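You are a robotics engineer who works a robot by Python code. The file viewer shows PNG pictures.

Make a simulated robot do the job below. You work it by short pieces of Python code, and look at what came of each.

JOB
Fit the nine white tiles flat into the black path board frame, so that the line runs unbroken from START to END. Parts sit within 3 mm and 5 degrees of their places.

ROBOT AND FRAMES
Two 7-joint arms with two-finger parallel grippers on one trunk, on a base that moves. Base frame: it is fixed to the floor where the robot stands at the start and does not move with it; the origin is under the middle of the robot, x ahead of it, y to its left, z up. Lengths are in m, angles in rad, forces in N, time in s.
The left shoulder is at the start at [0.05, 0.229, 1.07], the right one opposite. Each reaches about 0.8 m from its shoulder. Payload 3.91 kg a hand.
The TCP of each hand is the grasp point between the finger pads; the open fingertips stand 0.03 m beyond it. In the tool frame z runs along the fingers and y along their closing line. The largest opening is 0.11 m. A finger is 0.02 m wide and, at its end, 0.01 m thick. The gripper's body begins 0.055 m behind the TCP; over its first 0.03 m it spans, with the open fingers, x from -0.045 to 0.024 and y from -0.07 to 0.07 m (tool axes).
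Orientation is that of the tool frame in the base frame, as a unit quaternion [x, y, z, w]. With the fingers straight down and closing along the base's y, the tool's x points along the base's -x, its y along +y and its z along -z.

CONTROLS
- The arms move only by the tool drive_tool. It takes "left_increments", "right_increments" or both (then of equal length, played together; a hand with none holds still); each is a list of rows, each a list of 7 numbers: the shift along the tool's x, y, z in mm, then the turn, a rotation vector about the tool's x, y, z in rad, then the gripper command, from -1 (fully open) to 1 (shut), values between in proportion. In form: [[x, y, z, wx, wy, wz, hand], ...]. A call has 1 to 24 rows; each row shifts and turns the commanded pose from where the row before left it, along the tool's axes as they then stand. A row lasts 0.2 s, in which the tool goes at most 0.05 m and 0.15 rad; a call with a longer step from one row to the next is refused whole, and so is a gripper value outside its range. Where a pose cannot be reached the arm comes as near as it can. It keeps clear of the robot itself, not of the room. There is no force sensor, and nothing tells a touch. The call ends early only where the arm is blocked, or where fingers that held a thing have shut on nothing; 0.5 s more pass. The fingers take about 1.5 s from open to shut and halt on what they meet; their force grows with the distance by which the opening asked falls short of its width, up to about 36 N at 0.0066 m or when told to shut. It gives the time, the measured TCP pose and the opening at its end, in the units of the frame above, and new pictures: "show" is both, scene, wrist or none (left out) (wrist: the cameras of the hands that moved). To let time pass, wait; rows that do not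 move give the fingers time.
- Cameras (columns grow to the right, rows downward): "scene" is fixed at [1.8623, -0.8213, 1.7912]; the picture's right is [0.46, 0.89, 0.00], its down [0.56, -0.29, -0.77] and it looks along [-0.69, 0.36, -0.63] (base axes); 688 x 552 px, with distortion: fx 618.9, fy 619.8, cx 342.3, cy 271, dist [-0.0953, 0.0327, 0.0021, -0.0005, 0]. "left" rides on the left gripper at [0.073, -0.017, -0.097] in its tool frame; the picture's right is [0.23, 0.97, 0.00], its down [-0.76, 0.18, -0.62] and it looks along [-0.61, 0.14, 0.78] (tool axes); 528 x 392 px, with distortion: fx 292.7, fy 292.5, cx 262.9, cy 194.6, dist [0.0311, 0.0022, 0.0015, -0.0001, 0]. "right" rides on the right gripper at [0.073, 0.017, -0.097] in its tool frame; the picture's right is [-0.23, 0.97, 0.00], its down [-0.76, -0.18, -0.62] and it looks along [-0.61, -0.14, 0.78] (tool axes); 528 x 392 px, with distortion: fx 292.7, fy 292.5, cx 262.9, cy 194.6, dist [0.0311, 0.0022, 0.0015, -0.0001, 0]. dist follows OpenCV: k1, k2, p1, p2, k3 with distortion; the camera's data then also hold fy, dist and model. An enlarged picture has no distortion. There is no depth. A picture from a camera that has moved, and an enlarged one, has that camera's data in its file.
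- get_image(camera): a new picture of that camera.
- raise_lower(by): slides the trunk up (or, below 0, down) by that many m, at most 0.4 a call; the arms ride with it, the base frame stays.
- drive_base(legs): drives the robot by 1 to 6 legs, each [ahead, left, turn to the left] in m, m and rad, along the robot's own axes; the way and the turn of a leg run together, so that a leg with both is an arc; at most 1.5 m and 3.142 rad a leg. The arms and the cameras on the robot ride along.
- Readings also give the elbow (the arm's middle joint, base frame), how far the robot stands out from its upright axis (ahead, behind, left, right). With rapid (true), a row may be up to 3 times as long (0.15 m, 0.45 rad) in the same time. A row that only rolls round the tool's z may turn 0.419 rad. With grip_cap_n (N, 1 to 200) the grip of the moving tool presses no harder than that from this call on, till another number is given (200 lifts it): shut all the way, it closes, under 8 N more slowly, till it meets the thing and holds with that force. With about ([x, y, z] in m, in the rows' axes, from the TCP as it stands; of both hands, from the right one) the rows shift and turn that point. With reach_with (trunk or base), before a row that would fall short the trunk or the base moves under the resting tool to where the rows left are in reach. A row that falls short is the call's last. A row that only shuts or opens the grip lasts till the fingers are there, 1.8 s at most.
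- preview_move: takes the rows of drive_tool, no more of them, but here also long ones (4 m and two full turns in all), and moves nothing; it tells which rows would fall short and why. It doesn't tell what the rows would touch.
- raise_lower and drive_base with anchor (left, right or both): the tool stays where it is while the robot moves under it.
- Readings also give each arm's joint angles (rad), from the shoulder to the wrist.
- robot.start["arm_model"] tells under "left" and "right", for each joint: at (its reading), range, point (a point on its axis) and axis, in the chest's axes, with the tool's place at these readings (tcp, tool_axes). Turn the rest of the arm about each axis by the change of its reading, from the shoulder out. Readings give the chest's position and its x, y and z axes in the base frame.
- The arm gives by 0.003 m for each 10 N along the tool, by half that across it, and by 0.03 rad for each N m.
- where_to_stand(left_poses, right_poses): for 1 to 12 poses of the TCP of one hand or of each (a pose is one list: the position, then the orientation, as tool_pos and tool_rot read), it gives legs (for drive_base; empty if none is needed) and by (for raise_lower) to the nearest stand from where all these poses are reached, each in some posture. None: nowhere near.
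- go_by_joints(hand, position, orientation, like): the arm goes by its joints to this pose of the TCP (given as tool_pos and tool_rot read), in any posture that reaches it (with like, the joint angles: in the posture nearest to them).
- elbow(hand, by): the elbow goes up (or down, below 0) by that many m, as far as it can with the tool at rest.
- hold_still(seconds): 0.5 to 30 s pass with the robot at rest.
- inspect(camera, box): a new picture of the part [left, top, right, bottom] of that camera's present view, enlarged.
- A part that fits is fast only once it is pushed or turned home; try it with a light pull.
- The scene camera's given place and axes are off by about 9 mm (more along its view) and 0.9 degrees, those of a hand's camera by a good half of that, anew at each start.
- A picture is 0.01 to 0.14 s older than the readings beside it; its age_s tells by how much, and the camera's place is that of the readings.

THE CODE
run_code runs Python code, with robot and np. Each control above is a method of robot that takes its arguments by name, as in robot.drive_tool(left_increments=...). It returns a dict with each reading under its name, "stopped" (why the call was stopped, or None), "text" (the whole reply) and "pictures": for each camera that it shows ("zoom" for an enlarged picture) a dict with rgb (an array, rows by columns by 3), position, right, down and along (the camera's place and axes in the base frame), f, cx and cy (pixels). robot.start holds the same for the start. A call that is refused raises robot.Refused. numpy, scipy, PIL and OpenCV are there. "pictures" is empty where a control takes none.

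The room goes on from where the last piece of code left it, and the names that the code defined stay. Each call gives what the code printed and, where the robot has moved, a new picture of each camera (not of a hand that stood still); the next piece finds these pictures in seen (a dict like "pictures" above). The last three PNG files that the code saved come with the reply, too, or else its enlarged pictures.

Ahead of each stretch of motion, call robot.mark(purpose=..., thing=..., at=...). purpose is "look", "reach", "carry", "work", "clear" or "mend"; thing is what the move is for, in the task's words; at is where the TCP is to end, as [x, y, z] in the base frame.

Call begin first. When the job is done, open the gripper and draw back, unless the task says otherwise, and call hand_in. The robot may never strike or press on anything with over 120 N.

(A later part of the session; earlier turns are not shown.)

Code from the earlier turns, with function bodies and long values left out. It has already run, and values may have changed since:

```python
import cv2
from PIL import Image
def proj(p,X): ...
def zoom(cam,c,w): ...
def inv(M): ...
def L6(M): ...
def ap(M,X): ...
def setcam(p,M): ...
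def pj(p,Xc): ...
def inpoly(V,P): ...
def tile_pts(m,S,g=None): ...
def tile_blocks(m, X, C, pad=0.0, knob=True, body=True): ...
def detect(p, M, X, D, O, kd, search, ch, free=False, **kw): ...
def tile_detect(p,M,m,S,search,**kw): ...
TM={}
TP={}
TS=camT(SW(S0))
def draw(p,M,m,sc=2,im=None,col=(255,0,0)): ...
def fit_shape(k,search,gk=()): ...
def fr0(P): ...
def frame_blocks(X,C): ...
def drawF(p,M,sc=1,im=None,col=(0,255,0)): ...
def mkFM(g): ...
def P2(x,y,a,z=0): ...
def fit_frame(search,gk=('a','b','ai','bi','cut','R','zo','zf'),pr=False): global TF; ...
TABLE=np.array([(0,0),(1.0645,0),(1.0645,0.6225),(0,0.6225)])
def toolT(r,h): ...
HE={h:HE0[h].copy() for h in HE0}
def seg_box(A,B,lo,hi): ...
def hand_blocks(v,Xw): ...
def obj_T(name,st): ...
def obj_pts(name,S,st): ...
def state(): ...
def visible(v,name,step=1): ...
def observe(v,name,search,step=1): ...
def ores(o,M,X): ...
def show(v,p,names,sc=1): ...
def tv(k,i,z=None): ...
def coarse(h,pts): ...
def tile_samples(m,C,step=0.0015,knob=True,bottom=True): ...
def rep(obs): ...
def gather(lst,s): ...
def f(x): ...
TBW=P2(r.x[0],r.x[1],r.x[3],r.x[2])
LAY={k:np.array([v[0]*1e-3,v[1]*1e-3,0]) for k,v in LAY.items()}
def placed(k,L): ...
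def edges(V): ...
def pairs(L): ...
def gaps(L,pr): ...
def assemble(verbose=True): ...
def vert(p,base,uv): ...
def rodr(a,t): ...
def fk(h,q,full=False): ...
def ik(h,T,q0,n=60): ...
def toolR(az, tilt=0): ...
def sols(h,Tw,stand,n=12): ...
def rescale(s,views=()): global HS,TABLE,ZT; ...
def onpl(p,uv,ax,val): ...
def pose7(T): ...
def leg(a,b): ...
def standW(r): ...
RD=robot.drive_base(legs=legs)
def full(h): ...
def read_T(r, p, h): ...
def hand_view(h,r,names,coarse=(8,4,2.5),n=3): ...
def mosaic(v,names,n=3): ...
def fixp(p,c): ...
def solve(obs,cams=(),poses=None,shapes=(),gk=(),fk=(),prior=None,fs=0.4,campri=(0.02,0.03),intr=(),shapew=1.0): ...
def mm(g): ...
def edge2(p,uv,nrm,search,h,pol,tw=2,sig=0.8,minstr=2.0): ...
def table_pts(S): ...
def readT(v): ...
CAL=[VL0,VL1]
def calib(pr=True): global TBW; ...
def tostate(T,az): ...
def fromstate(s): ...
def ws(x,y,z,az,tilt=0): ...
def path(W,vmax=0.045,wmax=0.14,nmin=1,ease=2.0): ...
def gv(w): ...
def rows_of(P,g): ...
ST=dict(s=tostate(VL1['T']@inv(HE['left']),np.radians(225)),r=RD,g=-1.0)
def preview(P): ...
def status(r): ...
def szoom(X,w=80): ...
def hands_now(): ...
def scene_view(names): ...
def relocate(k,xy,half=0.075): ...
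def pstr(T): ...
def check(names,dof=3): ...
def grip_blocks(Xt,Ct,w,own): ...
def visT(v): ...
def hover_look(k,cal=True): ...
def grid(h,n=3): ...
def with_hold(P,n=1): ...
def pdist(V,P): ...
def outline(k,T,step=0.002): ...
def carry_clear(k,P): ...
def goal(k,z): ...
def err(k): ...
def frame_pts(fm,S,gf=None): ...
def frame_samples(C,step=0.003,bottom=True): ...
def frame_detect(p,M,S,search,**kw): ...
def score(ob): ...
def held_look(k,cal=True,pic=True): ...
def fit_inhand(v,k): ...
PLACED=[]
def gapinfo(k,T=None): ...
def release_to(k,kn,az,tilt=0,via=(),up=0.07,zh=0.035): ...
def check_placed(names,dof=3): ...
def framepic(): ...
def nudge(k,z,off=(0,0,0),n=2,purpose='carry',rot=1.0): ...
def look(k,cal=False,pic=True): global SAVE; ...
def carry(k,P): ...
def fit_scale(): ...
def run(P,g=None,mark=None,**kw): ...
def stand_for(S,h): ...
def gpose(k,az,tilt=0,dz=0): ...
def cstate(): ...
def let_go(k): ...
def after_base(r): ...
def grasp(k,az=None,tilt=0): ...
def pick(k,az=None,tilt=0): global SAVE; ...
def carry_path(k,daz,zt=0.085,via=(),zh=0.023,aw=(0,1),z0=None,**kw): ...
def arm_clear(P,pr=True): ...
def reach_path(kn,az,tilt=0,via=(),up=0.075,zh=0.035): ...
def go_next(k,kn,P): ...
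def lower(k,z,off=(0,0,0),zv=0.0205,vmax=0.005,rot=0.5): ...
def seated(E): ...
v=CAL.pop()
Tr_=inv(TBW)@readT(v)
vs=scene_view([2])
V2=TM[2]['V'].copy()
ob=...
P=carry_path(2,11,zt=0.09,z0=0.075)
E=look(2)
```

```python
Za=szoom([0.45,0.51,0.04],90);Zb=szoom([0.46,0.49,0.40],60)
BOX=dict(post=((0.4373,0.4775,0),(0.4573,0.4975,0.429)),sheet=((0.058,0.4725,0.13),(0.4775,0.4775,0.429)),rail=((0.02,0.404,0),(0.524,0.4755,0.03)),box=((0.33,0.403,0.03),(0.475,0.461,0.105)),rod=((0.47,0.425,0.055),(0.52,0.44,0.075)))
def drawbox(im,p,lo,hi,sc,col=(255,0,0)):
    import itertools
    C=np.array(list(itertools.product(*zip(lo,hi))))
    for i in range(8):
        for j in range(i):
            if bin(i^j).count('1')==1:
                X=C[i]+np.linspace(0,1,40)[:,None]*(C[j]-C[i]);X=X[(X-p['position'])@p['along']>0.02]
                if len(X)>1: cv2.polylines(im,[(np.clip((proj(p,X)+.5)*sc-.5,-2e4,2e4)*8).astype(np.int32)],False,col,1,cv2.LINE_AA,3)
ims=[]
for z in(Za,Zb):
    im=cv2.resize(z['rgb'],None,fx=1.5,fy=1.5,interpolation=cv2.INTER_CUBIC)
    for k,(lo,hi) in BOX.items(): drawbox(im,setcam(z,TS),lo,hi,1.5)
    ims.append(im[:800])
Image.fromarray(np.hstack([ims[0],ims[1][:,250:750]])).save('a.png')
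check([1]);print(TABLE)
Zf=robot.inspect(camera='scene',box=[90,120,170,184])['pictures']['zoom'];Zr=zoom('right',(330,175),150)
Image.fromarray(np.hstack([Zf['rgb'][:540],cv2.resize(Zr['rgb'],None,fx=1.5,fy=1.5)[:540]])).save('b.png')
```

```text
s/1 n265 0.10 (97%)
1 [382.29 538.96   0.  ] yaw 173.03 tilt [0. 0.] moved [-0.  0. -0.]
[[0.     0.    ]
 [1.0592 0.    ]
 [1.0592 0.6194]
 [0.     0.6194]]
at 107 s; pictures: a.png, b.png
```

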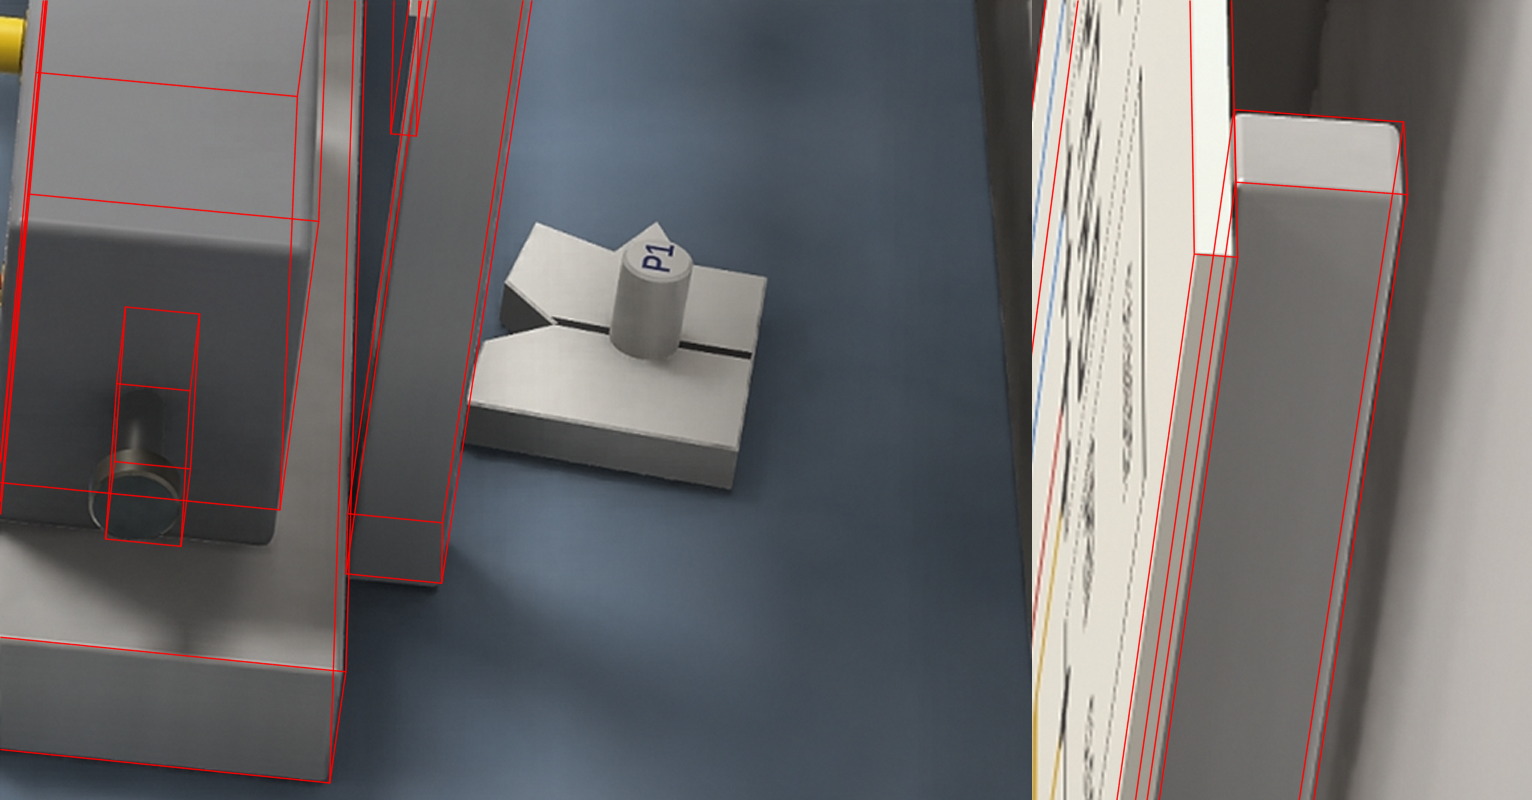

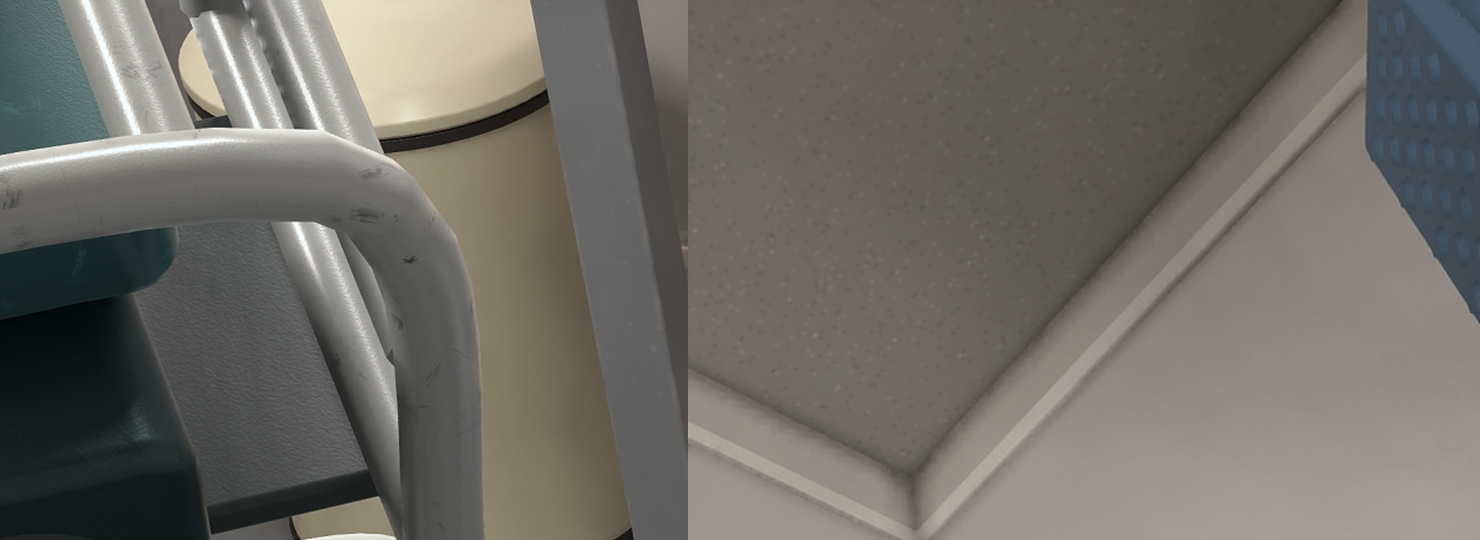

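```python
BOX.update(post=((0.4373,0.4775,0),(0.4583,0.4972,0.429)),box=((0.33,0.40,0.03),(0.485,0.461,0.105)),rod=((0.47,0.42,0.05),(0.525,0.442,0.08)),wall=((-2,0.638,-1),(3,1,2)),table=((0,0,-0.03),(1.06,0.62,0)))
def boxpts(lo,hi,n=4): return np.stack(np.meshgrid(*[np.linspace(a,b,n) for a,b in zip(lo,hi)]),-1).reshape(-1,3)
def hand_pts(w):
    B=[((-.023,-.058,-.107),(.023,.058,-.055)),((-.045,-.02,-.1),(0,.02,-.057)),((-.038,-.038,-.15),(.038,.038,-.107)),((0.03,-.043,-.135),(.105,.002,-.085))]
    for s in(-1,1):
        for z0,z1,th in((0.004,0.03,0.0105),(-0.055,0.004,0.0165)):
            y=sorted((s*w/2,s*(w/2+th)));B.append(((-.0105,y[0],z0),(.0105,y[1],z1)))
    return np.vstack([boxpts(a,b) for a,b in B])
def bdist(X,lo,hi): return np.linalg.norm(np.maximum(0,np.maximum(np.array(lo)-X,X-np.array(hi))),axis=1)
def sweep(P,w,C=None,q=None,held=None,every=2):
    r=ST['r'];C=inv(TBW)@P2(*r['robot x, y, heading'],r['chest position'][2]) if C is None else C;q=np.array(r['left_joint angles'] if q is None else q);H=hand_pts(w)
    if held: H=np.vstack([H,outline(held,ST['inh'],0.006)])
    B=dict(BOX);B['frame']=((0.677,0.034,0),(0.922,0.236,0.018))
    for j in PLACED: B['k%d'%j]=(TP[j][:3,3]-[.0075,.0075,0],TP[j][:3,3]+[.0075,.0075,.034])
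    for i,s in enumerate(P):
        T=fromstate(s);q,e,m,ps=ik('left',inv(C)@T,q,10);W=ap(C,ps);X=ap(T,H)
        A=np.vstack([W[3]+np.linspace(0,1,15)[:,None]*(W[5]-W[3]),W[1]+np.linspace(0,1,10)[:,None]*(W[3]-W[1])]);rad=np.r_[0.055,[0.04]*13,0.05,0.08,0.075,0.06,[0.045]*7]
        dh=sorted((round(float(bdist(X,*b).min()),3),k) for k,b in B.items())[:3];da=min((round(float((bdist(A,*b)-rad).min()),3),k) for k,b in B.items())
        if i%every==0 or i==len(P)-1 or e>1e-3: print(i,s[:3].round(3),np.degrees(s[3:5]).round(0),q.round(2),'e%.3f m%.2f'%(e,m),'elb',W[3].round(2),dh,da)
    return q
def p1pose(back=0,up=0,off=0.021,az=183,tilt=68):
    R=toolR(np.radians(az),np.radians(tilt));X=np.r_[TP[1][0,3]+back,TP[1][1,3]+off,0.029+up]-0.022*R[:,2];return ws(*X,az,tilt)
s0=cstate();a=s0.copy();a[2]+=0.08
PRE=p1pose(0.10,0.02,0.021,178,66)
PA=path([s0,a,ws(0.68,0.44,0.13,172,20),ws(0.60,0.555,0.10,168,55),PRE],ease=2.5)
q=sweep(PA,0.067);PB=path([PRE,p1pose(0.05,0.003),p1pose()],vmax=0.016);q=sweep(PB,0.067,q=q,every=1)
print(len(PA),preview(PA),preview(np.vstack([PA,PB[1:]])))
```

```text
0 [0.731 0.138 0.051] [224.  15.] [ 1.74  1.14 -1.71  2.4   1.88 -1.61  1.25] e0.000 m0.11 elb [0.49 0.29 0.25] [(0.001, 'frame'), (0.016, 'k3'), (0.019, 'table')] (0.122, 'box')
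2 [0.729 0.15  0.09 ] [222.  15.] [ 1.89  1.15 -1.72  2.36  2.01 -1.69  1.17] e0.000 m0.16 elb [0.48 0.29 0.27] [(0.025, 'k3'), (0.038, 'k5'), (0.041, 'frame')] (0.13, 'sheet')
4 [0.716 0.227 0.126] [209.  17.] [ 2.07  1.2  -1.83  2.14  2.01 -1.87  0.69] e0.000 m0.13 elb [0.47 0.28 0.28] [(0.055, 'k3'), (0.077, 'frame'), (0.078, 'k4')] (0.139, 'sheet')
6 [0.701 0.313 0.13 ] [194.  18.] [ 2.2   1.19 -2.04  1.9   1.86 -1.93  0.14] e0.000 m0.08 elb [0.46 0.27 0.29] [(0.088, 'frame'), (0.097, 'k3'), (0.099, 'table')] (0.143, 'sheet')
8 [0.682 0.398 0.128] [181.  22.] [ 2.22  1.12 -2.17  1.63  1.7  -1.92 -0.36] e0.000 m0.09 elb [0.48 0.28 0.3 ] [(0.096, 'table'), (0.138, 'rod'), (0.141, 'frame')] (0.139, 'sheet')
10 [0.651 0.479 0.119] [171.  33.] [ 2.12  1.02 -2.22  1.35  1.49 -1.9  -0.76] e0.000 m0.11 elb [0.51 0.29 0.3 ] [(0.088, 'table'), (0.097, 'rod'), (0.104, 'wall')] (0.125, 'wall')
12 [0.608 0.529 0.102] [170.  48.] [ 1.96  0.96 -2.24  1.13  1.26 -1.9  -0.93] e0.000 m0.11 elb [0.54 0.3  0.28] [(0.056, 'wall'), (0.068, 'rod'), (0.075, 'table')] (0.084, 'wall')
14 [0.534 0.556 0.072] [175.  62.] [ 1.75  0.97 -2.2   0.93  1.05 -1.89 -1.  ] e0.000 m0.12 elb [0.54 0.3  0.25] [(0.027, 'wall'), (0.043, 'rail'), (0.045, 'post')] (0.047, 'wall')
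16 [0.502 0.559 0.058] [178.  66.] [ 1.65  0.99 -2.13  0.84  0.98 -1.88 -1.02] e0.000 m0.12 elb [0.54 0.3  0.23] [(0.022, 'post'), (0.022, 'wall'), (0.036, 'table')] (0.035, 'wall')
0 [0.502 0.559 0.058] [178.  66.] [ 1.64  0.99 -2.11  0.84  0.96 -1.89 -1.03] e0.000 m0.12 elb [0.54 0.3  0.22] [(0.022, 'post'), (0.022, 'wall'), (0.036, 'table')] (0.035, 'wall')
1 [0.498 0.559 0.056] [178.  66.] [ 1.62  0.99 -2.1   0.83  0.95 -1.89 -1.03] e0.000 m0.12 elb [0.53 0.3  0.22] [(0.02, 'post'), (0.022, 'wall'), (0.035, 'table')] (0.033, 'wall')
2 [0.486 0.56  0.053] [179.  67.] [ 1.6   1.   -2.08  0.81  0.95 -1.88 -1.04] e0.000 m0.13 elb [0.53 0.3  0.22] [(0.019, 'post'), (0.021, 'wall'), (0.031, 'table')] (0.03, 'wall')
3 [0.473 0.56  0.049] [181.  67.] [ 1.58  1.01 -2.07  0.78  0.93 -1.87 -1.05] e0.000 m0.14 elb [0.53 0.3  0.21] [(0.015, 'post'), (0.019, 'wall'), (0.027, 'table')] (0.026, 'wall')
4 [0.459 0.56  0.045] [181.  67.] [ 1.55  1.03 -2.05  0.75  0.92 -1.85 -1.06] e0.000 m0.16 elb [0.52 0.3  0.21] [(0.013, 'post'), (0.017, 'wall'), (0.024, 'table')] (0.023, 'wall')
5 [0.445 0.561 0.042] [182.  68.] [ 1.53  1.04 -2.03  0.73  0.91 -1.84 -1.07] e0.000 m0.17 elb [0.52 0.3  0.21] [(0.013, 'post'), (0.015, 'wall'), (0.021, 'table')] (0.021, 'wall')
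6 [0.431 0.561 0.04 ] [183.  68.] [ 1.51  1.06 -2.01  0.72  0.89 -1.82 -1.08] e0.000 m0.19 elb [0.51 0.3  0.2 ] [(0.014, 'post'), (0.014, 'wall'), (0.019, 'table')] (0.019, 'wall')
7 [0.417 0.561 0.038] [183.  68.] [ 1.49  1.08 -1.99  0.71  0.87 -1.8  -1.09] e0.000 m0.21 elb [0.51 0.3  0.2 ] [(0.009, 'post'), (0.014, 'wall'), (0.017, 'table')] (0.018, 'wall')
8 [0.406 0.561 0.037] [183.  68.] [ 1.48  1.1  -1.97  0.7   0.86 -1.79 -1.1 ] e0.000 m0.22 elb [0.5 0.3 0.2] [(0.008, 'post'), (0.013, 'wall'), (0.016, 'table')] (0.018, 'wall')
9 [0.403 0.561 0.037] [183.  68.] [ 1.47  1.1  -1.95  0.7   0.84 -1.79 -1.11] e0.000 m0.22 elb [0.5  0.29 0.2 ] [(0.008, 'post'), (0.013, 'wall'), (0.016, 'table')] (0.018, 'wall')
17 every row is in reach every row is in reach
at 107 s; pictures: scene
```

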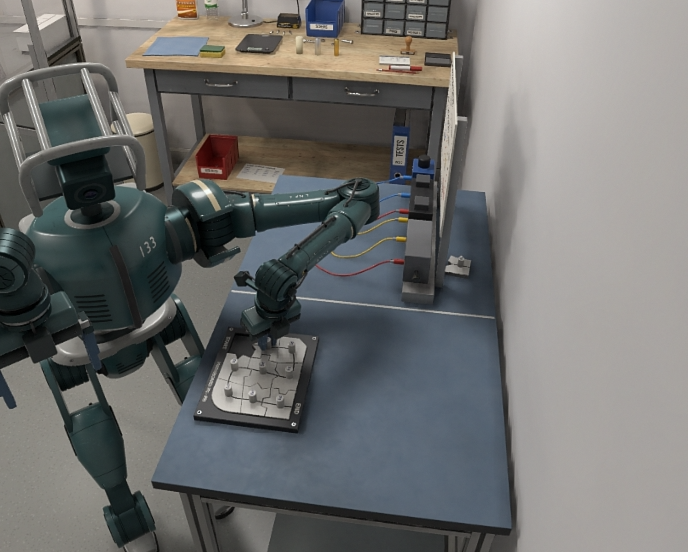

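```python
let_go(2)
s0=cstate();a=s0.copy();a[2]+=0.08
PA=path([s0,a,ws(0.68,0.44,0.13,170,20),ws(0.61,0.555,0.10,168,55),PRE],ease=3,vmax=0.04)
run(PA,[gv(0.028)]*3+[gv(0.067)]*(len(PA)-4),('reach','tile P1',p1pose()[:3]))
check_placed(list(PLACED));v=hover_look(1,cal=False)
im=cv2.resize(v['f0']['rgb'],None,fx=2,fy=2,interpolation=cv2.INTER_CUBIC)
for k in('post','sheet','rail'): drawbox(im,setcam(v['f0'],v['T']),*BOX[k],2)
z=szoom([0.55,0.55,0.08],150)
Image.fromarray(im).save('a.png');Image.fromarray(z['rgb']).save('b.png')
print(tostate(inv(TBW)@readT(v),ST['s'][3])-ST['s'])
```

```text
t 107.4 stopped None tcpW [0.7309 0.1384 0.0499] az,tilt [224.1  15.1] w 0.0285 q [1.717, 1.141, -1.681, 2.403, 1.88, -1.625, 1.25] elbowW [0.488 0.289 0.242] chest z 1.0722
t 111.5 stopped None tcpW [0.5015 0.5587 0.0584] az,tilt [177.9  65.9] w 0.0663 q [1.705, 0.97, -2.257, 0.855, 1.063, -1.857, -1.0] elbowW [0.536 0.302 0.235] chest z 1.0723
s/3 n224 0.20 (82%) | s/7 n224 0.17 (95%) | s/8 n239 0.14 (96%) | s/5 n264 0.25 (94%) | s/4 n238 0.20 (96%) | s/9 n238 0.17 (97%) | s/6 n248 0.23 (95%) | s/2 n252 0.22 (96%)
P3 vs its place: [-0.4  -0.09  6.02] yaw -0.07 tilt [0. 0.]
   gaps {'F': 0.0, 5: 1.19, 4: 0.96, 2: 0.28}
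P7 vs its place: [ 0.26 -0.43  6.02] yaw 0.13 tilt [0. 0.]
   gaps {'F': -0.13, 8: 0.56, 5: 1.22, 6: -0.04}
P8 vs its place: [ 0.16 -0.28  6.02] yaw 0.06 tilt [0. 0.]
   gaps {'F': 0.33, 7: 0.56, 5: -0.07, 4: 1.31, 9: 0.43, 6: 0.5}
P5 vs its place: [0.26 0.13 6.05] yaw 0.28 tilt [0. 0.]
   gaps {'F': 40.4, 3: 1.19, 7: 1.22, 8: -0.07, 4: 0.66, 9: 0.73, 6: 0.23, 2: 0.28}
P4 vs its place: [-0.    0.47  6.05] yaw 0.06 tilt [0. 0.]
   gaps {'F': -0.07, 3: 0.96, 8: 1.31, 5: 0.66, 9: 0.12, 2: 1.28}
P9 vs its place: [0.24 0.27 6.05] yaw 0.19 tilt [0. 0.]
   gaps {'F': 0.02, 8: 0.43, 5: 0.73, 4: 0.12}
P6 vs its place: [0.6  0.04 6.05] yaw -0.31 tilt [0. 0.]
   gaps {'F': 0.32, 7: -0.03, 8: 0.5, 5: 0.22, 2: 1.75}
P2 vs its place: [-0.42  0.16  6.05] yaw -0.12 tilt [0. 0.]
   gaps {'F': -0.03, 3: 0.28, 5: 0.29, 4: 1.28, 6: 1.74}
l/T n17 0.61 (58%) | l/1 n255 0.09 (96%)
s/1 n56 0.06 (92%) | l/1 n255 0.09 (96%)
tile moved [-0.  -0.   0.   0.   0.   0.4] sd [0.4  0.29 0.3  0.16 0.14 0.17]
seen - commanded [ 0.6 -0.9 -0.2 -1.5 -4.1  1.7] HE [ 0.0721 -0.0207 -0.0926] TBW [ 0.3283 -0.2153  0.8494 -0.6183]
[-0.0011 -0.0004  0.0002 -0.0007  0.0014 -0.0008  0.     -0.0017]
at 111 s; pictures: scene, left, a.png, b.png
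```

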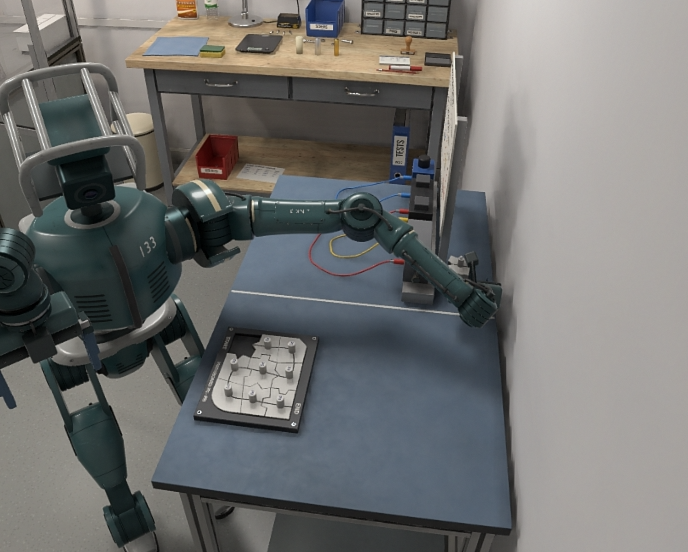

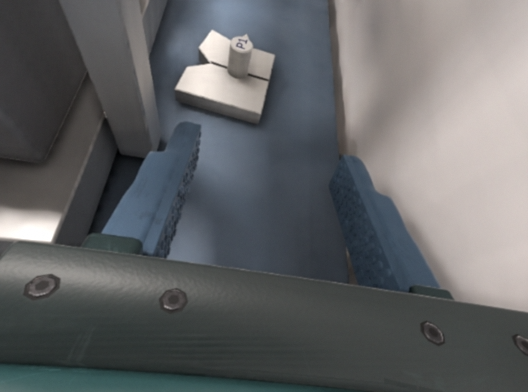

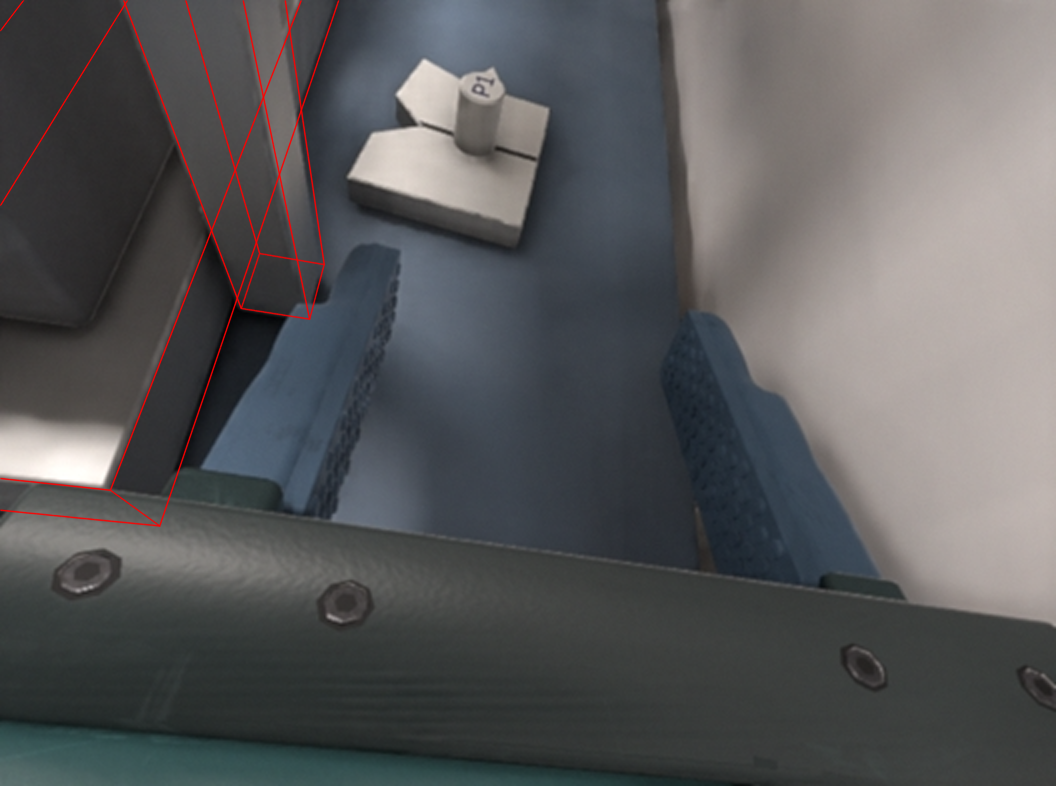

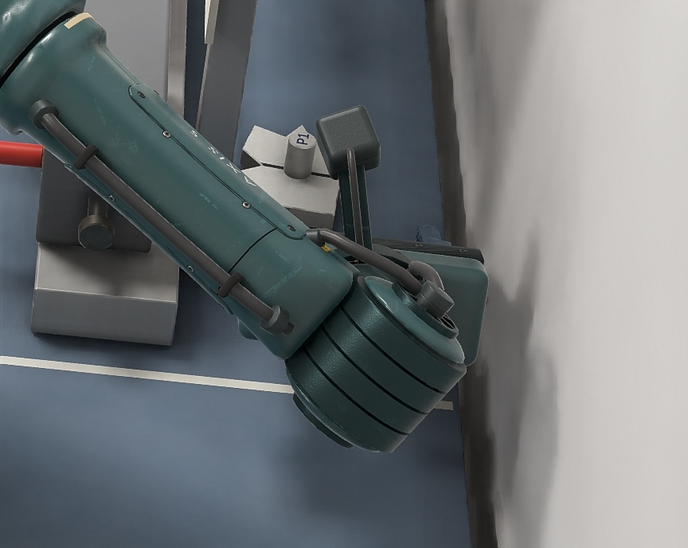

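```python
PB=path([ST['s'],p1pose(0.05,0.003),p1pose()],vmax=0.014);t=preview(PB);print(t);assert t.startswith('every')
run(PB,None,('reach','tile P1'))
v=hand_view('left',ST['r'],['T',1]);s=tostate(visT(v),ST['s'][3]);print(((s-ST['s'])*1e3).round(1));ST['s']=s;ST['v']=v
print('knob in tool',ap(inv(visT(v))@TP[1],[[0,0,0.012],[0,0,0.033]])*1e3)
sweep([s],0.067)
z=szoom([0.48,0.55,0.06],120);Image.fromarray(z['rgb']).save('b.png')
```

```text
every row is in reach
t 113.8 stopped None tcpW [0.4009 0.5615 0.0363] az,tilt [183.1  68. ] w 0.0663 q [1.6, 1.073, -2.253, 0.707, 1.035, -1.73, -1.059] elbowW [0.508 0.299 0.212] chest z 1.0723
l/T n17 0.31 (82%) | l/1 n183 0.13 (96%)
[-0.2 -0.1 -0.3  2.2  1.8 -0.5 -0.  -1.3]
knob in tool [[-15.1738 -20.9094  29.0613]
 [  4.3108 -20.8804  21.2288]]
0 [0.402 0.561 0.037] [183.  68.] [ 1.54  1.09 -2.11  0.7   0.95 -1.76 -1.08] e0.000 m0.25 elb [0.51 0.3  0.21] [(0.008, 'post'), (0.013, 'wall'), (0.016, 'table')] (0.017, 'wall')
at 114 s; pictures: scene, left, b.png
```

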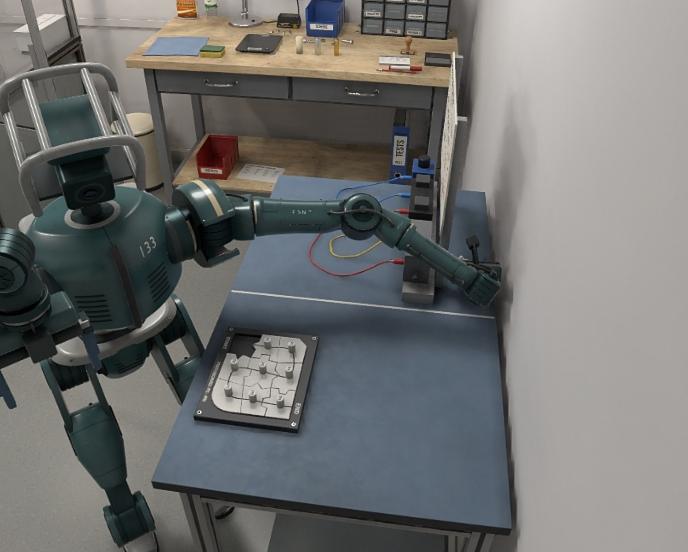

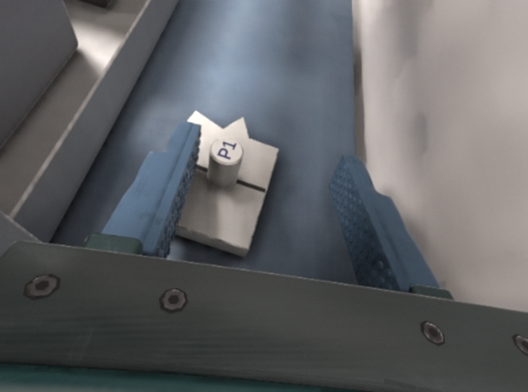

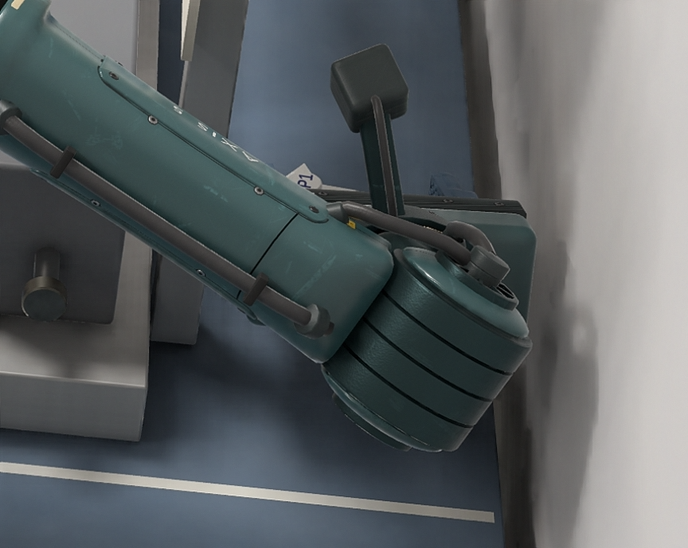

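```python
run(np.array([ST['s'],ST['s']]),1.0)
Tt=fromstate(ST['s']);T0=TP[1].copy();T0[:2,3]+=0.0209*Tt[:2,1]
v=dict(cam='left',T=Tt@HE['left'],pics=grid('left'),w=ST['r']['left_grip_width'],sig=1.0,r=ST['r'],f0=full('left'))
best=None
for da in (0,-3,3,-6,6,-10,10,-14,14):
    for dx in(0,-0.0015,0.0015):
        TP[1]=T0@P2(dx,0,np.radians(da))
        for s_ in(12,6,3): ob=gather([(v,[1])],s_);solve(ob,[],{1:4},fs=max(.4,s_/8))
        if best is None or score(ob)>best[0]: best=(score(ob),TP[1].copy())
    if best[0]>0.75*len(visible(v,1)[0]): break
TP[1]=best[1];ST['inh']=inv(Tt)@TP[1];sc,CT=fit_inhand(v,1);TP[1]=v['T']@CT;ST['inh']=inv(Tt)@TP[1]
print(sc,pstr(TP[1]),'knob in tool',ap(ST['inh'],[[0,0,0.012],[0,0,0.033]])*1e3)
Image.fromarray(mosaic(v,[1,'T'])).save('a.png')
```

```text
t 116.0 stopped None tcpW [0.4016 0.562  0.0383] az,tilt [183.1  68.1] w 0.0137 q [1.597, 1.07, -2.251, 0.698, 1.037, -1.73, -1.063] elbowW [0.508 0.299 0.216] chest z 1.0723
0.7456140350877193 [380.16 559.69  -0.68] yaw 178.46 tilt [0.11 0.05] knob in tool [[-15.4639  -0.108   30.251 ]
 [  4.0047  -0.0633  22.3788]]
at 116 s; pictures: scene, left, a.png
```

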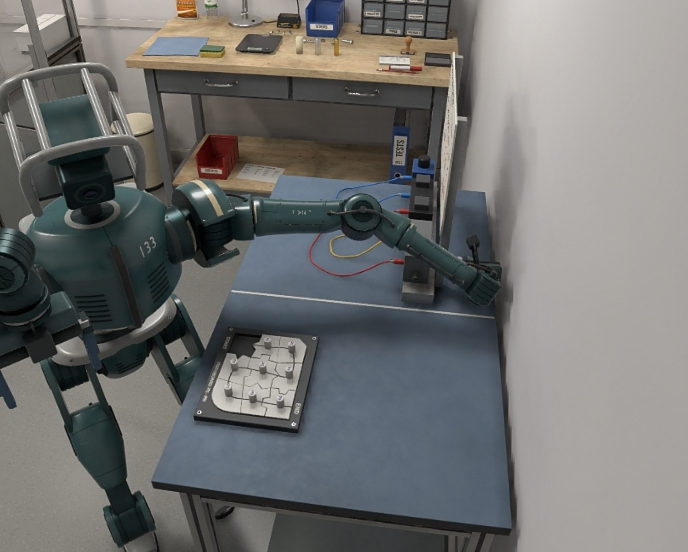

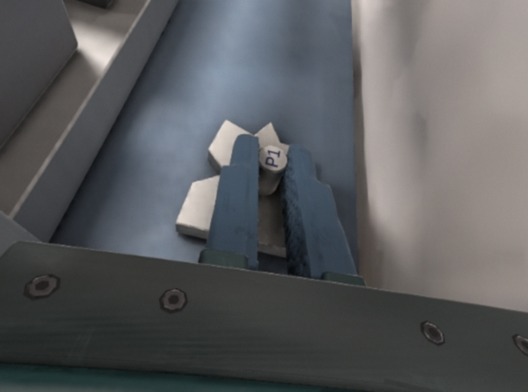

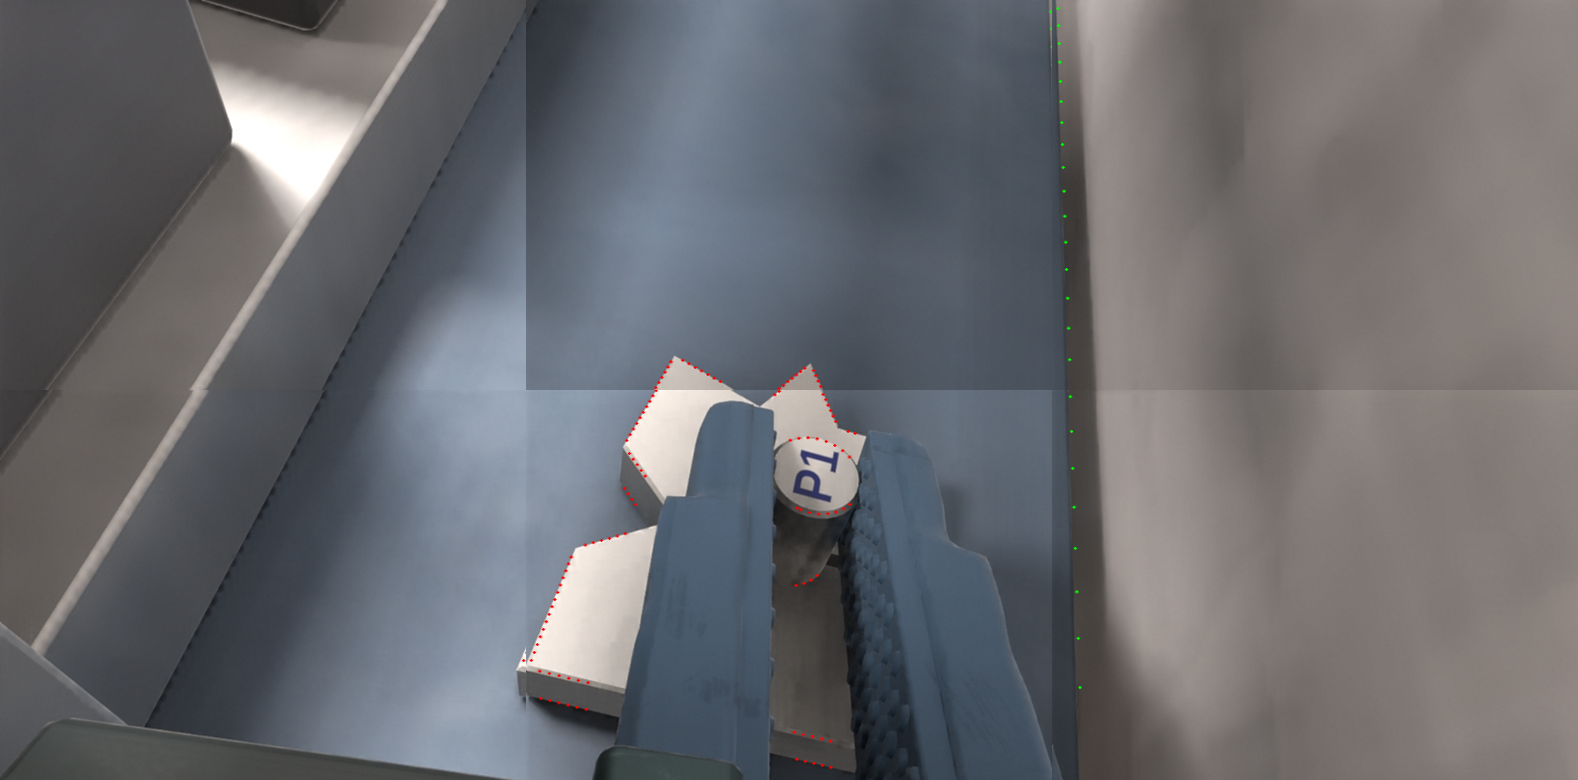

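```python
s0=cstate();sm=ST['s'].copy();print((s0-sm).round(4))
o1=sm+[0.025,0,0.012,0,0,0,0,0];o2=ws(0.53,0.560,0.07,177,67)
MID=ws(0.715,0.45,0.11,86,68)
PC=path([sm,o1,ws(0.48,0.560,0.058,180,68),ws(0.545,0.555,0.078,168,67),ws(0.62,0.525,0.10,120,68),MID],vmax=0.022,ease=2.5)
q=sweep(PC,0.014,held=1);print(len(PC),preview(PC))
sNow=standW(ST['r']);sC=stand_for((0.265,-0.04),sNow[2]);print(sNow,sC)
for f_ in(0.33,0.66,1):
    C=P2(*(sNow+f_*(sC-sNow)),0.223);q=sweep([MID],0.014,C,q,held=1)
s1=tostate(goal(1,0.023)@inv(ST['inh']),0);b=s1.copy();b[2]+=0.075;c=s1.copy();c[2]+=0.025;d=s1.copy();d[2]-=0.017
PD=path([MID,b,c,s1],vmax=0.04,ease=2.5);q=sweep(np.vstack([PD,d]),0.014,C,q,held=1)
```

```text
[-0.0007  0.0008  0.0008 -0.0008  0.0009 -0.0009 -0.     -0.0024]
0 [0.402 0.561 0.037] [183.  68.] [ 1.54  1.09 -2.11  0.7   0.95 -1.76 -1.08] e0.000 m0.25 elb [0.51 0.3  0.21] [(0.0, 'table'), (0.008, 'post'), (0.013, 'wall')] (0.017, 'wall')
2 [0.421 0.561 0.045] [183.  68.] [ 1.52  1.08 -2.01  0.72  0.88 -1.82 -1.09] e0.000 m0.19 elb [0.51 0.3  0.21] [(0.007, 'table'), (0.011, 'post'), (0.014, 'wall')] (0.018, 'wall')
4 [0.463 0.56  0.055] [181.  68.] [ 1.56  1.04 -2.01  0.78  0.87 -1.88 -1.07] e0.000 m0.12 elb [0.52 0.3  0.21] [(0.017, 'table'), (0.018, 'wall'), (0.027, 'post')] (0.025, 'wall')
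6 [0.504 0.558 0.065] [176.  68.] [ 1.63  1.02 -2.05  0.92  0.87 -1.92 -1.04] e0.000 m0.09 elb [0.53 0.3  0.22] [(0.025, 'wall'), (0.027, 'table'), (0.034, 'post')] (0.043, 'wall')
8 [0.544 0.552 0.078] [164.  67.] [ 1.74  1.06 -2.11  1.16  0.83 -1.92 -1.03] e0.000 m0.09 elb [0.51 0.3  0.24] [(0.039, 'table'), (0.041, 'wall'), (0.044, 'rail')] (0.083, 'wall')
10 [0.575 0.543 0.087] [149.  67.] [ 1.8   1.15 -2.1   1.44  0.69 -1.88 -1.08] e0.000 m0.12 elb [0.49 0.29 0.25] [(0.047, 'wall'), (0.048, 'table'), (0.052, 'rail')] (0.109, 'box')
12 [0.601 0.531 0.094] [133.  68.] [ 1.79  1.25 -2.03  1.68  0.53 -1.82 -1.18] e0.000 m0.19 elb [0.46 0.28 0.24] [(0.053, 'wall'), (0.056, 'table'), (0.064, 'rail')] (0.108, 'box')
14 [0.633 0.511 0.1  ] [118.  68.] [ 1.74  1.34 -1.93  1.9   0.41 -1.73 -1.29] e0.000 m0.28 elb [0.43 0.27 0.23] [(0.062, 'table'), (0.069, 'wall'), (0.085, 'rail')] (0.113, 'box')
16 [0.668 0.486 0.105] [104.  68.] [ 1.68  1.4  -1.85  2.06  0.33 -1.62 -1.38] e0.000 m0.39 elb [0.42 0.26 0.22] [(0.067, 'table'), (0.088, 'wall'), (0.104, 'rod')] (0.122, 'box')
18 [0.702 0.46  0.109] [91. 68.] [ 1.61  1.44 -1.77  2.18  0.29 -1.5  -1.45] e0.000 m0.33 elb [0.41 0.25 0.22] [(0.071, 'table'), (0.112, 'wall'), (0.124, 'rod')] (0.118, 'k3')
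20 [0.715 0.45  0.11 ] [86. 68.] [ 1.56  1.45 -1.71  2.22  0.28 -1.45 -1.49] e0.000 m0.30 elb [0.41 0.25 0.22] [(0.072, 'table'), (0.123, 'wall'), (0.127, 'frame')] (0.114, 'k3')
21 every row is in reach
[ 0.7052 -0.2031  0.7793] [ 0.3904 -0.2381  0.7793]
0 [0.715 0.45  0.11 ] [86. 68.] [ 1.56  1.09 -1.69  1.97  0.33 -1.56 -1.45] e0.000 m0.45 elb [0.4  0.29 0.22] [(0.072, 'table'), (0.123, 'wall'), (0.127, 'frame')] (0.106, 'box')
0 [0.715 0.45  0.11 ] [86. 68.] [ 1.55  0.75 -1.67  1.62  0.36 -1.55 -1.46] e0.000 m0.46 elb [0.4  0.28 0.22] [(0.072, 'table'), (0.123, 'wall'), (0.127, 'frame')] (0.108, 'box')
0 [0.715 0.45  0.11 ] [86. 68.] [ 1.53  0.38 -1.65  1.1   0.39 -1.41 -1.53] e0.000 m0.59 elb [0.41 0.24 0.21] [(0.072, 'table'), (0.123, 'wall'), (0.127, 'frame')] (0.114, 'k3')
0 [0.715 0.45  0.11 ] [86. 68.] [ 1.53  0.38 -1.64  1.1   0.38 -1.42 -1.53] e0.000 m0.59 elb [0.41 0.24 0.21] [(0.072, 'table'), (0.123, 'wall'), (0.127, 'frame')] (0.114, 'k3')
2 [0.714 0.416 0.112] [79. 68.] [ 1.53  0.48 -1.64  1.34  0.36 -1.43 -1.53] e0.000 m0.58 elb [0.38 0.25 0.21] [(0.075, 'table'), (0.113, 'frame'), (0.113, 'k3')] (0.109, 'k3')
4 [0.712 0.344 0.117] [63. 68.] [ 1.54  0.61 -1.64  1.7   0.34 -1.39 -1.55] e0.000 m0.61 elb [0.34 0.26 0.21] [(0.079, 'table'), (0.087, 'frame'), (0.093, 'k3')] (0.121, 'box')
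6 [0.71  0.272 0.12 ] [47. 68.] [ 1.54  0.69 -1.63  1.95  0.32 -1.31 -1.6 ] e0.000 m0.56 elb [0.32 0.27 0.21] [(0.066, 'frame'), (0.07, 'k3'), (0.083, 'table')] (0.118, 'box')
8 [0.709 0.201 0.123] [32. 68.] [ 1.53  0.73 -1.62  2.13  0.32 -1.19 -1.67] e0.000 m0.38 elb [0.3  0.27 0.21] [(0.045, 'k3'), (0.054, 'k4'), (0.058, 'k2')] (0.116, 'box')
10 [0.707 0.129 0.122] [16. 68.] [ 1.51  0.73 -1.62  2.25  0.33 -1.05 -1.75] e0.000 m0.26 elb [0.3  0.27 0.21] [(0.046, 'k2'), (0.046, 'k3'), (0.049, 'k5')] (0.114, 'box')
12 [0.705 0.077 0.092] [ 5. 68.] [ 1.42  0.71 -1.65  2.28  0.24 -0.92 -1.8 ] e0.000 m0.23 elb [0.31 0.27 0.18] [(0.021, 'k2'), (0.024, 'k6'), (0.036, 'frame')] (0.103, 'box')
14 [0.705 0.077 0.061] [ 5. 68.] [ 1.32  0.7  -1.66  2.25  0.13 -0.9  -1.8 ] e0.000 m0.26 elb [0.31 0.26 0.16] [(0.005, 'frame'), (0.015, 'k2'), (0.02, 'k6')] (0.082, 'table')
15 [0.705 0.077 0.044] [ 5. 68.] [ 1.26  0.7  -1.66  2.23  0.07 -0.89 -1.79] e0.000 m0.28 elb [0.3  0.26 0.15] [(0.0, 'frame'), (0.006, 'table'), (0.015, 'k2')] (0.065, 'table')
at 116 s; pictures: scene
```

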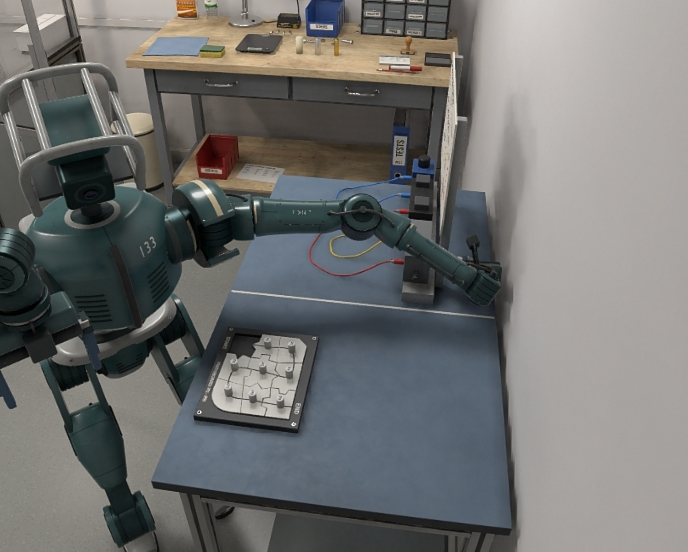

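```python
G1=(goal(1,0.006)@inv(ST['inh']))[:3,3]
run(PC,1.0,('carry','tile P1',G1))
SAVE=dict(ST);held_look(1,cal=False)
```

```text
t 120.5 stopped None tcpW [0.715  0.451  0.1095] az,tilt [86.1 68.3] w 0.0137 q [1.937, 1.429, -2.126, 2.218, 0.286, -1.442, -1.428] elbowW [0.408 0.254 0.238] chest z 1.0731
l/T n52 0.07 (100%) | l/1 n102 0.18 (90%) | s/1 n154 0.10 (98%)
fit 0.76 tile [717.02 471.28  71.58] yaw 81.40 tilt [ 0.43 -0.2 ] sd [0.05 0.52 0.53 0.17 0.2  0.15] 
slip in hand [ 0.  -0.  -0.   0.4  0.6  0.3] knob in tool [-4.36 -0.04 25.79]
seen - commanded [ 0.77 -1.08 -0.8   0.87  3.29  1.91]
at 120 s; pictures: scene, left, a.png
```

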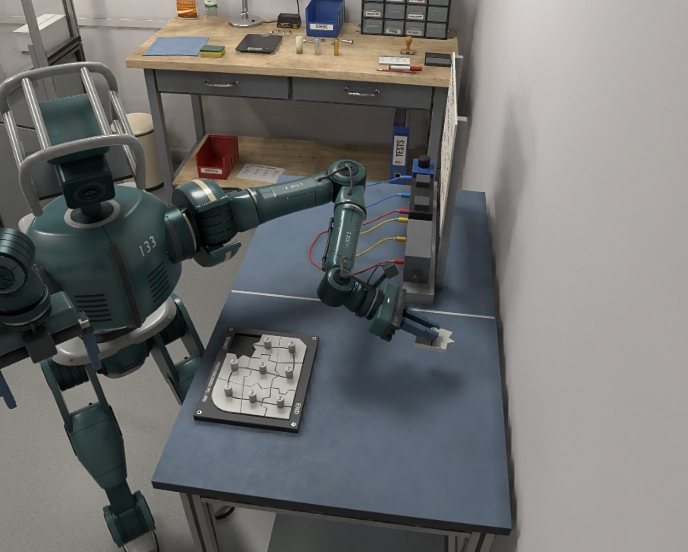

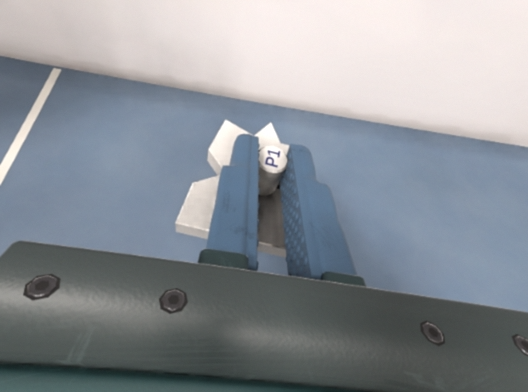

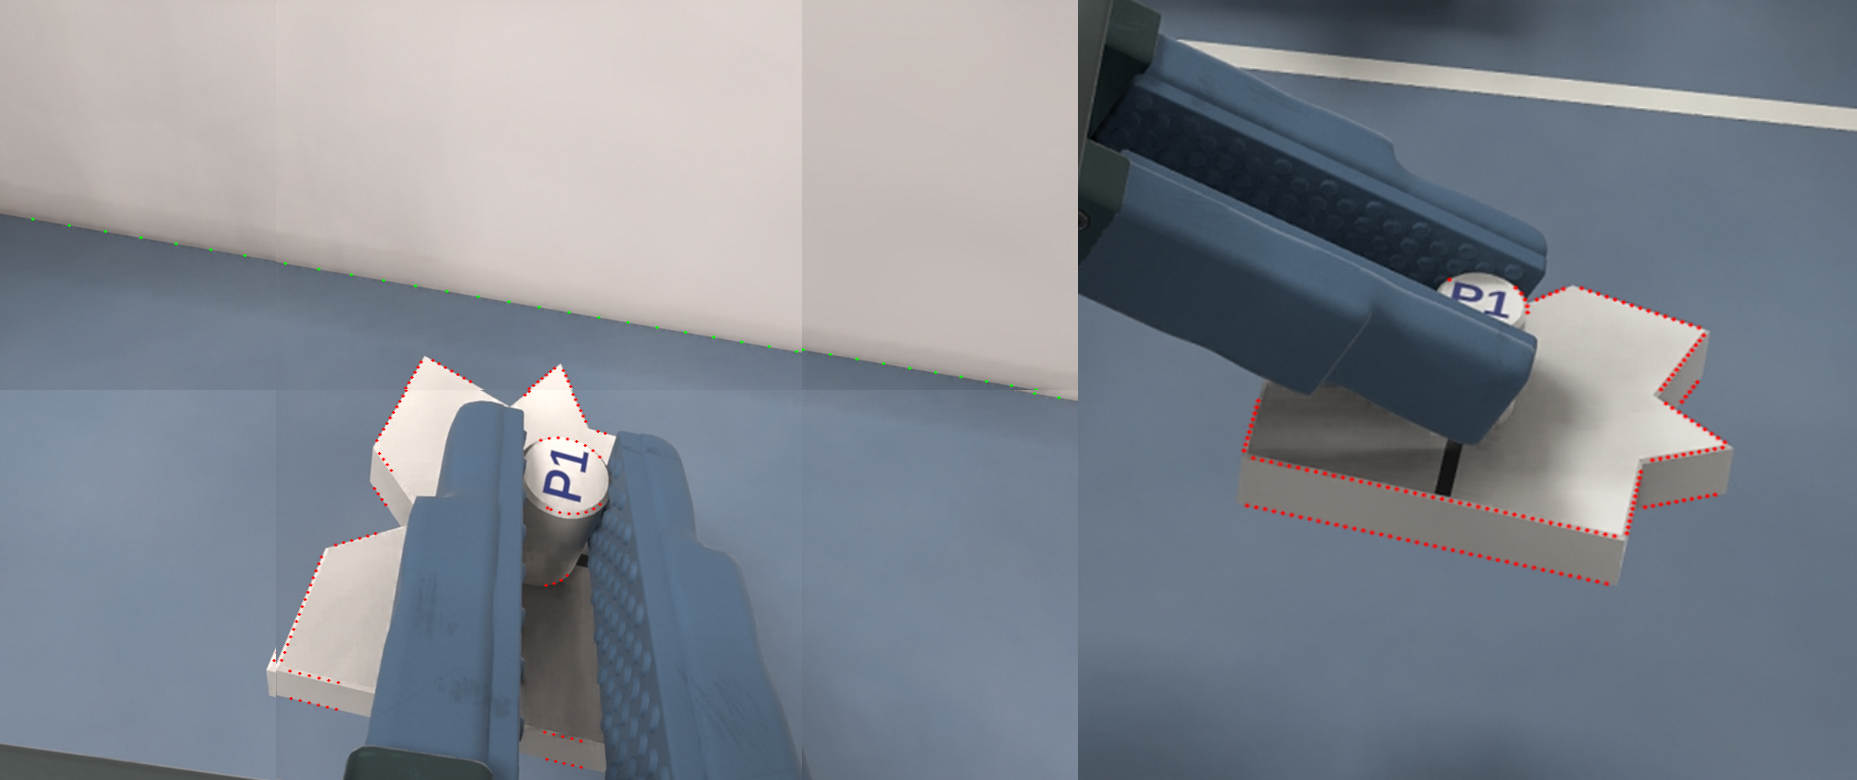

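```python
V1=TM[1]['V'].copy();v1,vs1=ST['v'],ST['vs']
for s_ in(4,3): ob=gather([(v1,[1]),(vs1,[1])],s_);solve(ob,[],{},[1])
rep(ob);print(((TM[1]['V']-V1)*1e3).round(2).tolist());assemble(False)
sNow=standW(ST['r']);sC[2]=sNow[2]
r=robot.drive_base(legs=[leg(sNow,sC)],anchor='left');after_base(r);print({k:v for k,v in r.items() if k not in RD})
s0=ST['s'];s1=tostate(goal(1,0.024)@inv(ST['inh']),0);b=s1.copy();b[2]+=0.075;c=s1.copy();c[2]+=0.025;d=s1.copy();d[2]-=0.018
PD=path([s0,b,c,s1],vmax=0.036,ease=2.5);q=sweep(np.vstack([PD,d]),0.014,held=1,every=3);ST['pv']=preview(np.vstack([PD,d]));print(ST['pv'],carry_clear(1,PD))
```

```text
l/1 n104 0.07 (97%) | s/1 n154 0.07 (99%)
[[0.24, 0.01], [-0.05, 0.01], [0.05, -0.06], [-0.05, 0.09], [-0.0, 0.03], [0.08, -0.0], [0.01, 0.03], [-0.02, -0.1], [0.03, 0.59], [-0.02, -0.01]]
gap frame, tile [0.444  0.5179] res 0.02376973766585938
None [ 0.3939 -0.2381  0.7793]
t 127.3 stopped None tcpW [0.7149 0.4494 0.1091] az,tilt [86.1 68.3] w 0.0136 q [1.689, 0.347, -1.96, 1.107, 0.6, -1.346, -1.384] elbowW [0.416 0.232 0.25 ] chest z 1.0725
{}
0 [0.715 0.449 0.109] [86. 68.] [ 1.67  0.37 -1.91  1.12  0.56 -1.36 -1.4 ] e0.000 m0.64 elb [0.41 0.23 0.24] [(0.071, 'table'), (0.123, 'wall'), (0.125, 'frame')] (0.112, 'k3')
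3 [0.713 0.384 0.114] [72. 68.] [ 1.66  0.53 -1.83  1.53  0.44 -1.39 -1.42] e0.000 m0.62 elb [0.37 0.25 0.24] [(0.076, 'table'), (0.098, 'frame'), (0.101, 'k3')] (0.111, 'k3')
6 [0.711 0.284 0.12 ] [50. 68.] [ 1.65  0.67 -1.77  1.93  0.36 -1.3  -1.5 ] e0.000 m0.58 elb [0.32 0.27 0.24] [(0.069, 'frame'), (0.078, 'k3'), (0.082, 'table')] (0.135, 'box')
9 [0.708 0.184 0.123] [28. 68.] [ 1.61  0.74 -1.72  2.18  0.32 -1.14 -1.62] e0.000 m0.34 elb [0.31 0.27 0.23] [(0.046, 'k3'), (0.05, 'k2'), (0.054, 'k4')] (0.128, 'box')
12 [0.706 0.084 0.118] [ 6. 68.] [ 1.56  0.72 -1.69  2.31  0.32 -0.94 -1.74] e0.000 m0.21 elb [0.31 0.27 0.22] [(0.041, 'k2'), (0.045, 'k6'), (0.052, 'k5')] (0.12, 'box')
15 [0.705 0.077 0.062] [ 5. 68.] [ 1.36  0.71 -1.7   2.27  0.12 -0.9  -1.75] e0.000 m0.25 elb [0.31 0.26 0.17] [(0.006, 'frame'), (0.016, 'k2'), (0.02, 'k6')] (0.083, 'table')
16 [0.705 0.077 0.044] [ 5. 68.] [ 1.3   0.71 -1.7   2.24  0.05 -0.89 -1.75] e0.000 m0.27 elb [0.31 0.26 0.15] [(0.0, 'frame'), (0.006, 'table'), (0.016, 'k2')] (0.065, 'table')
every row is in reach (np.float64(0.0178), 2)
at 127 s; pictures: scene, right
```

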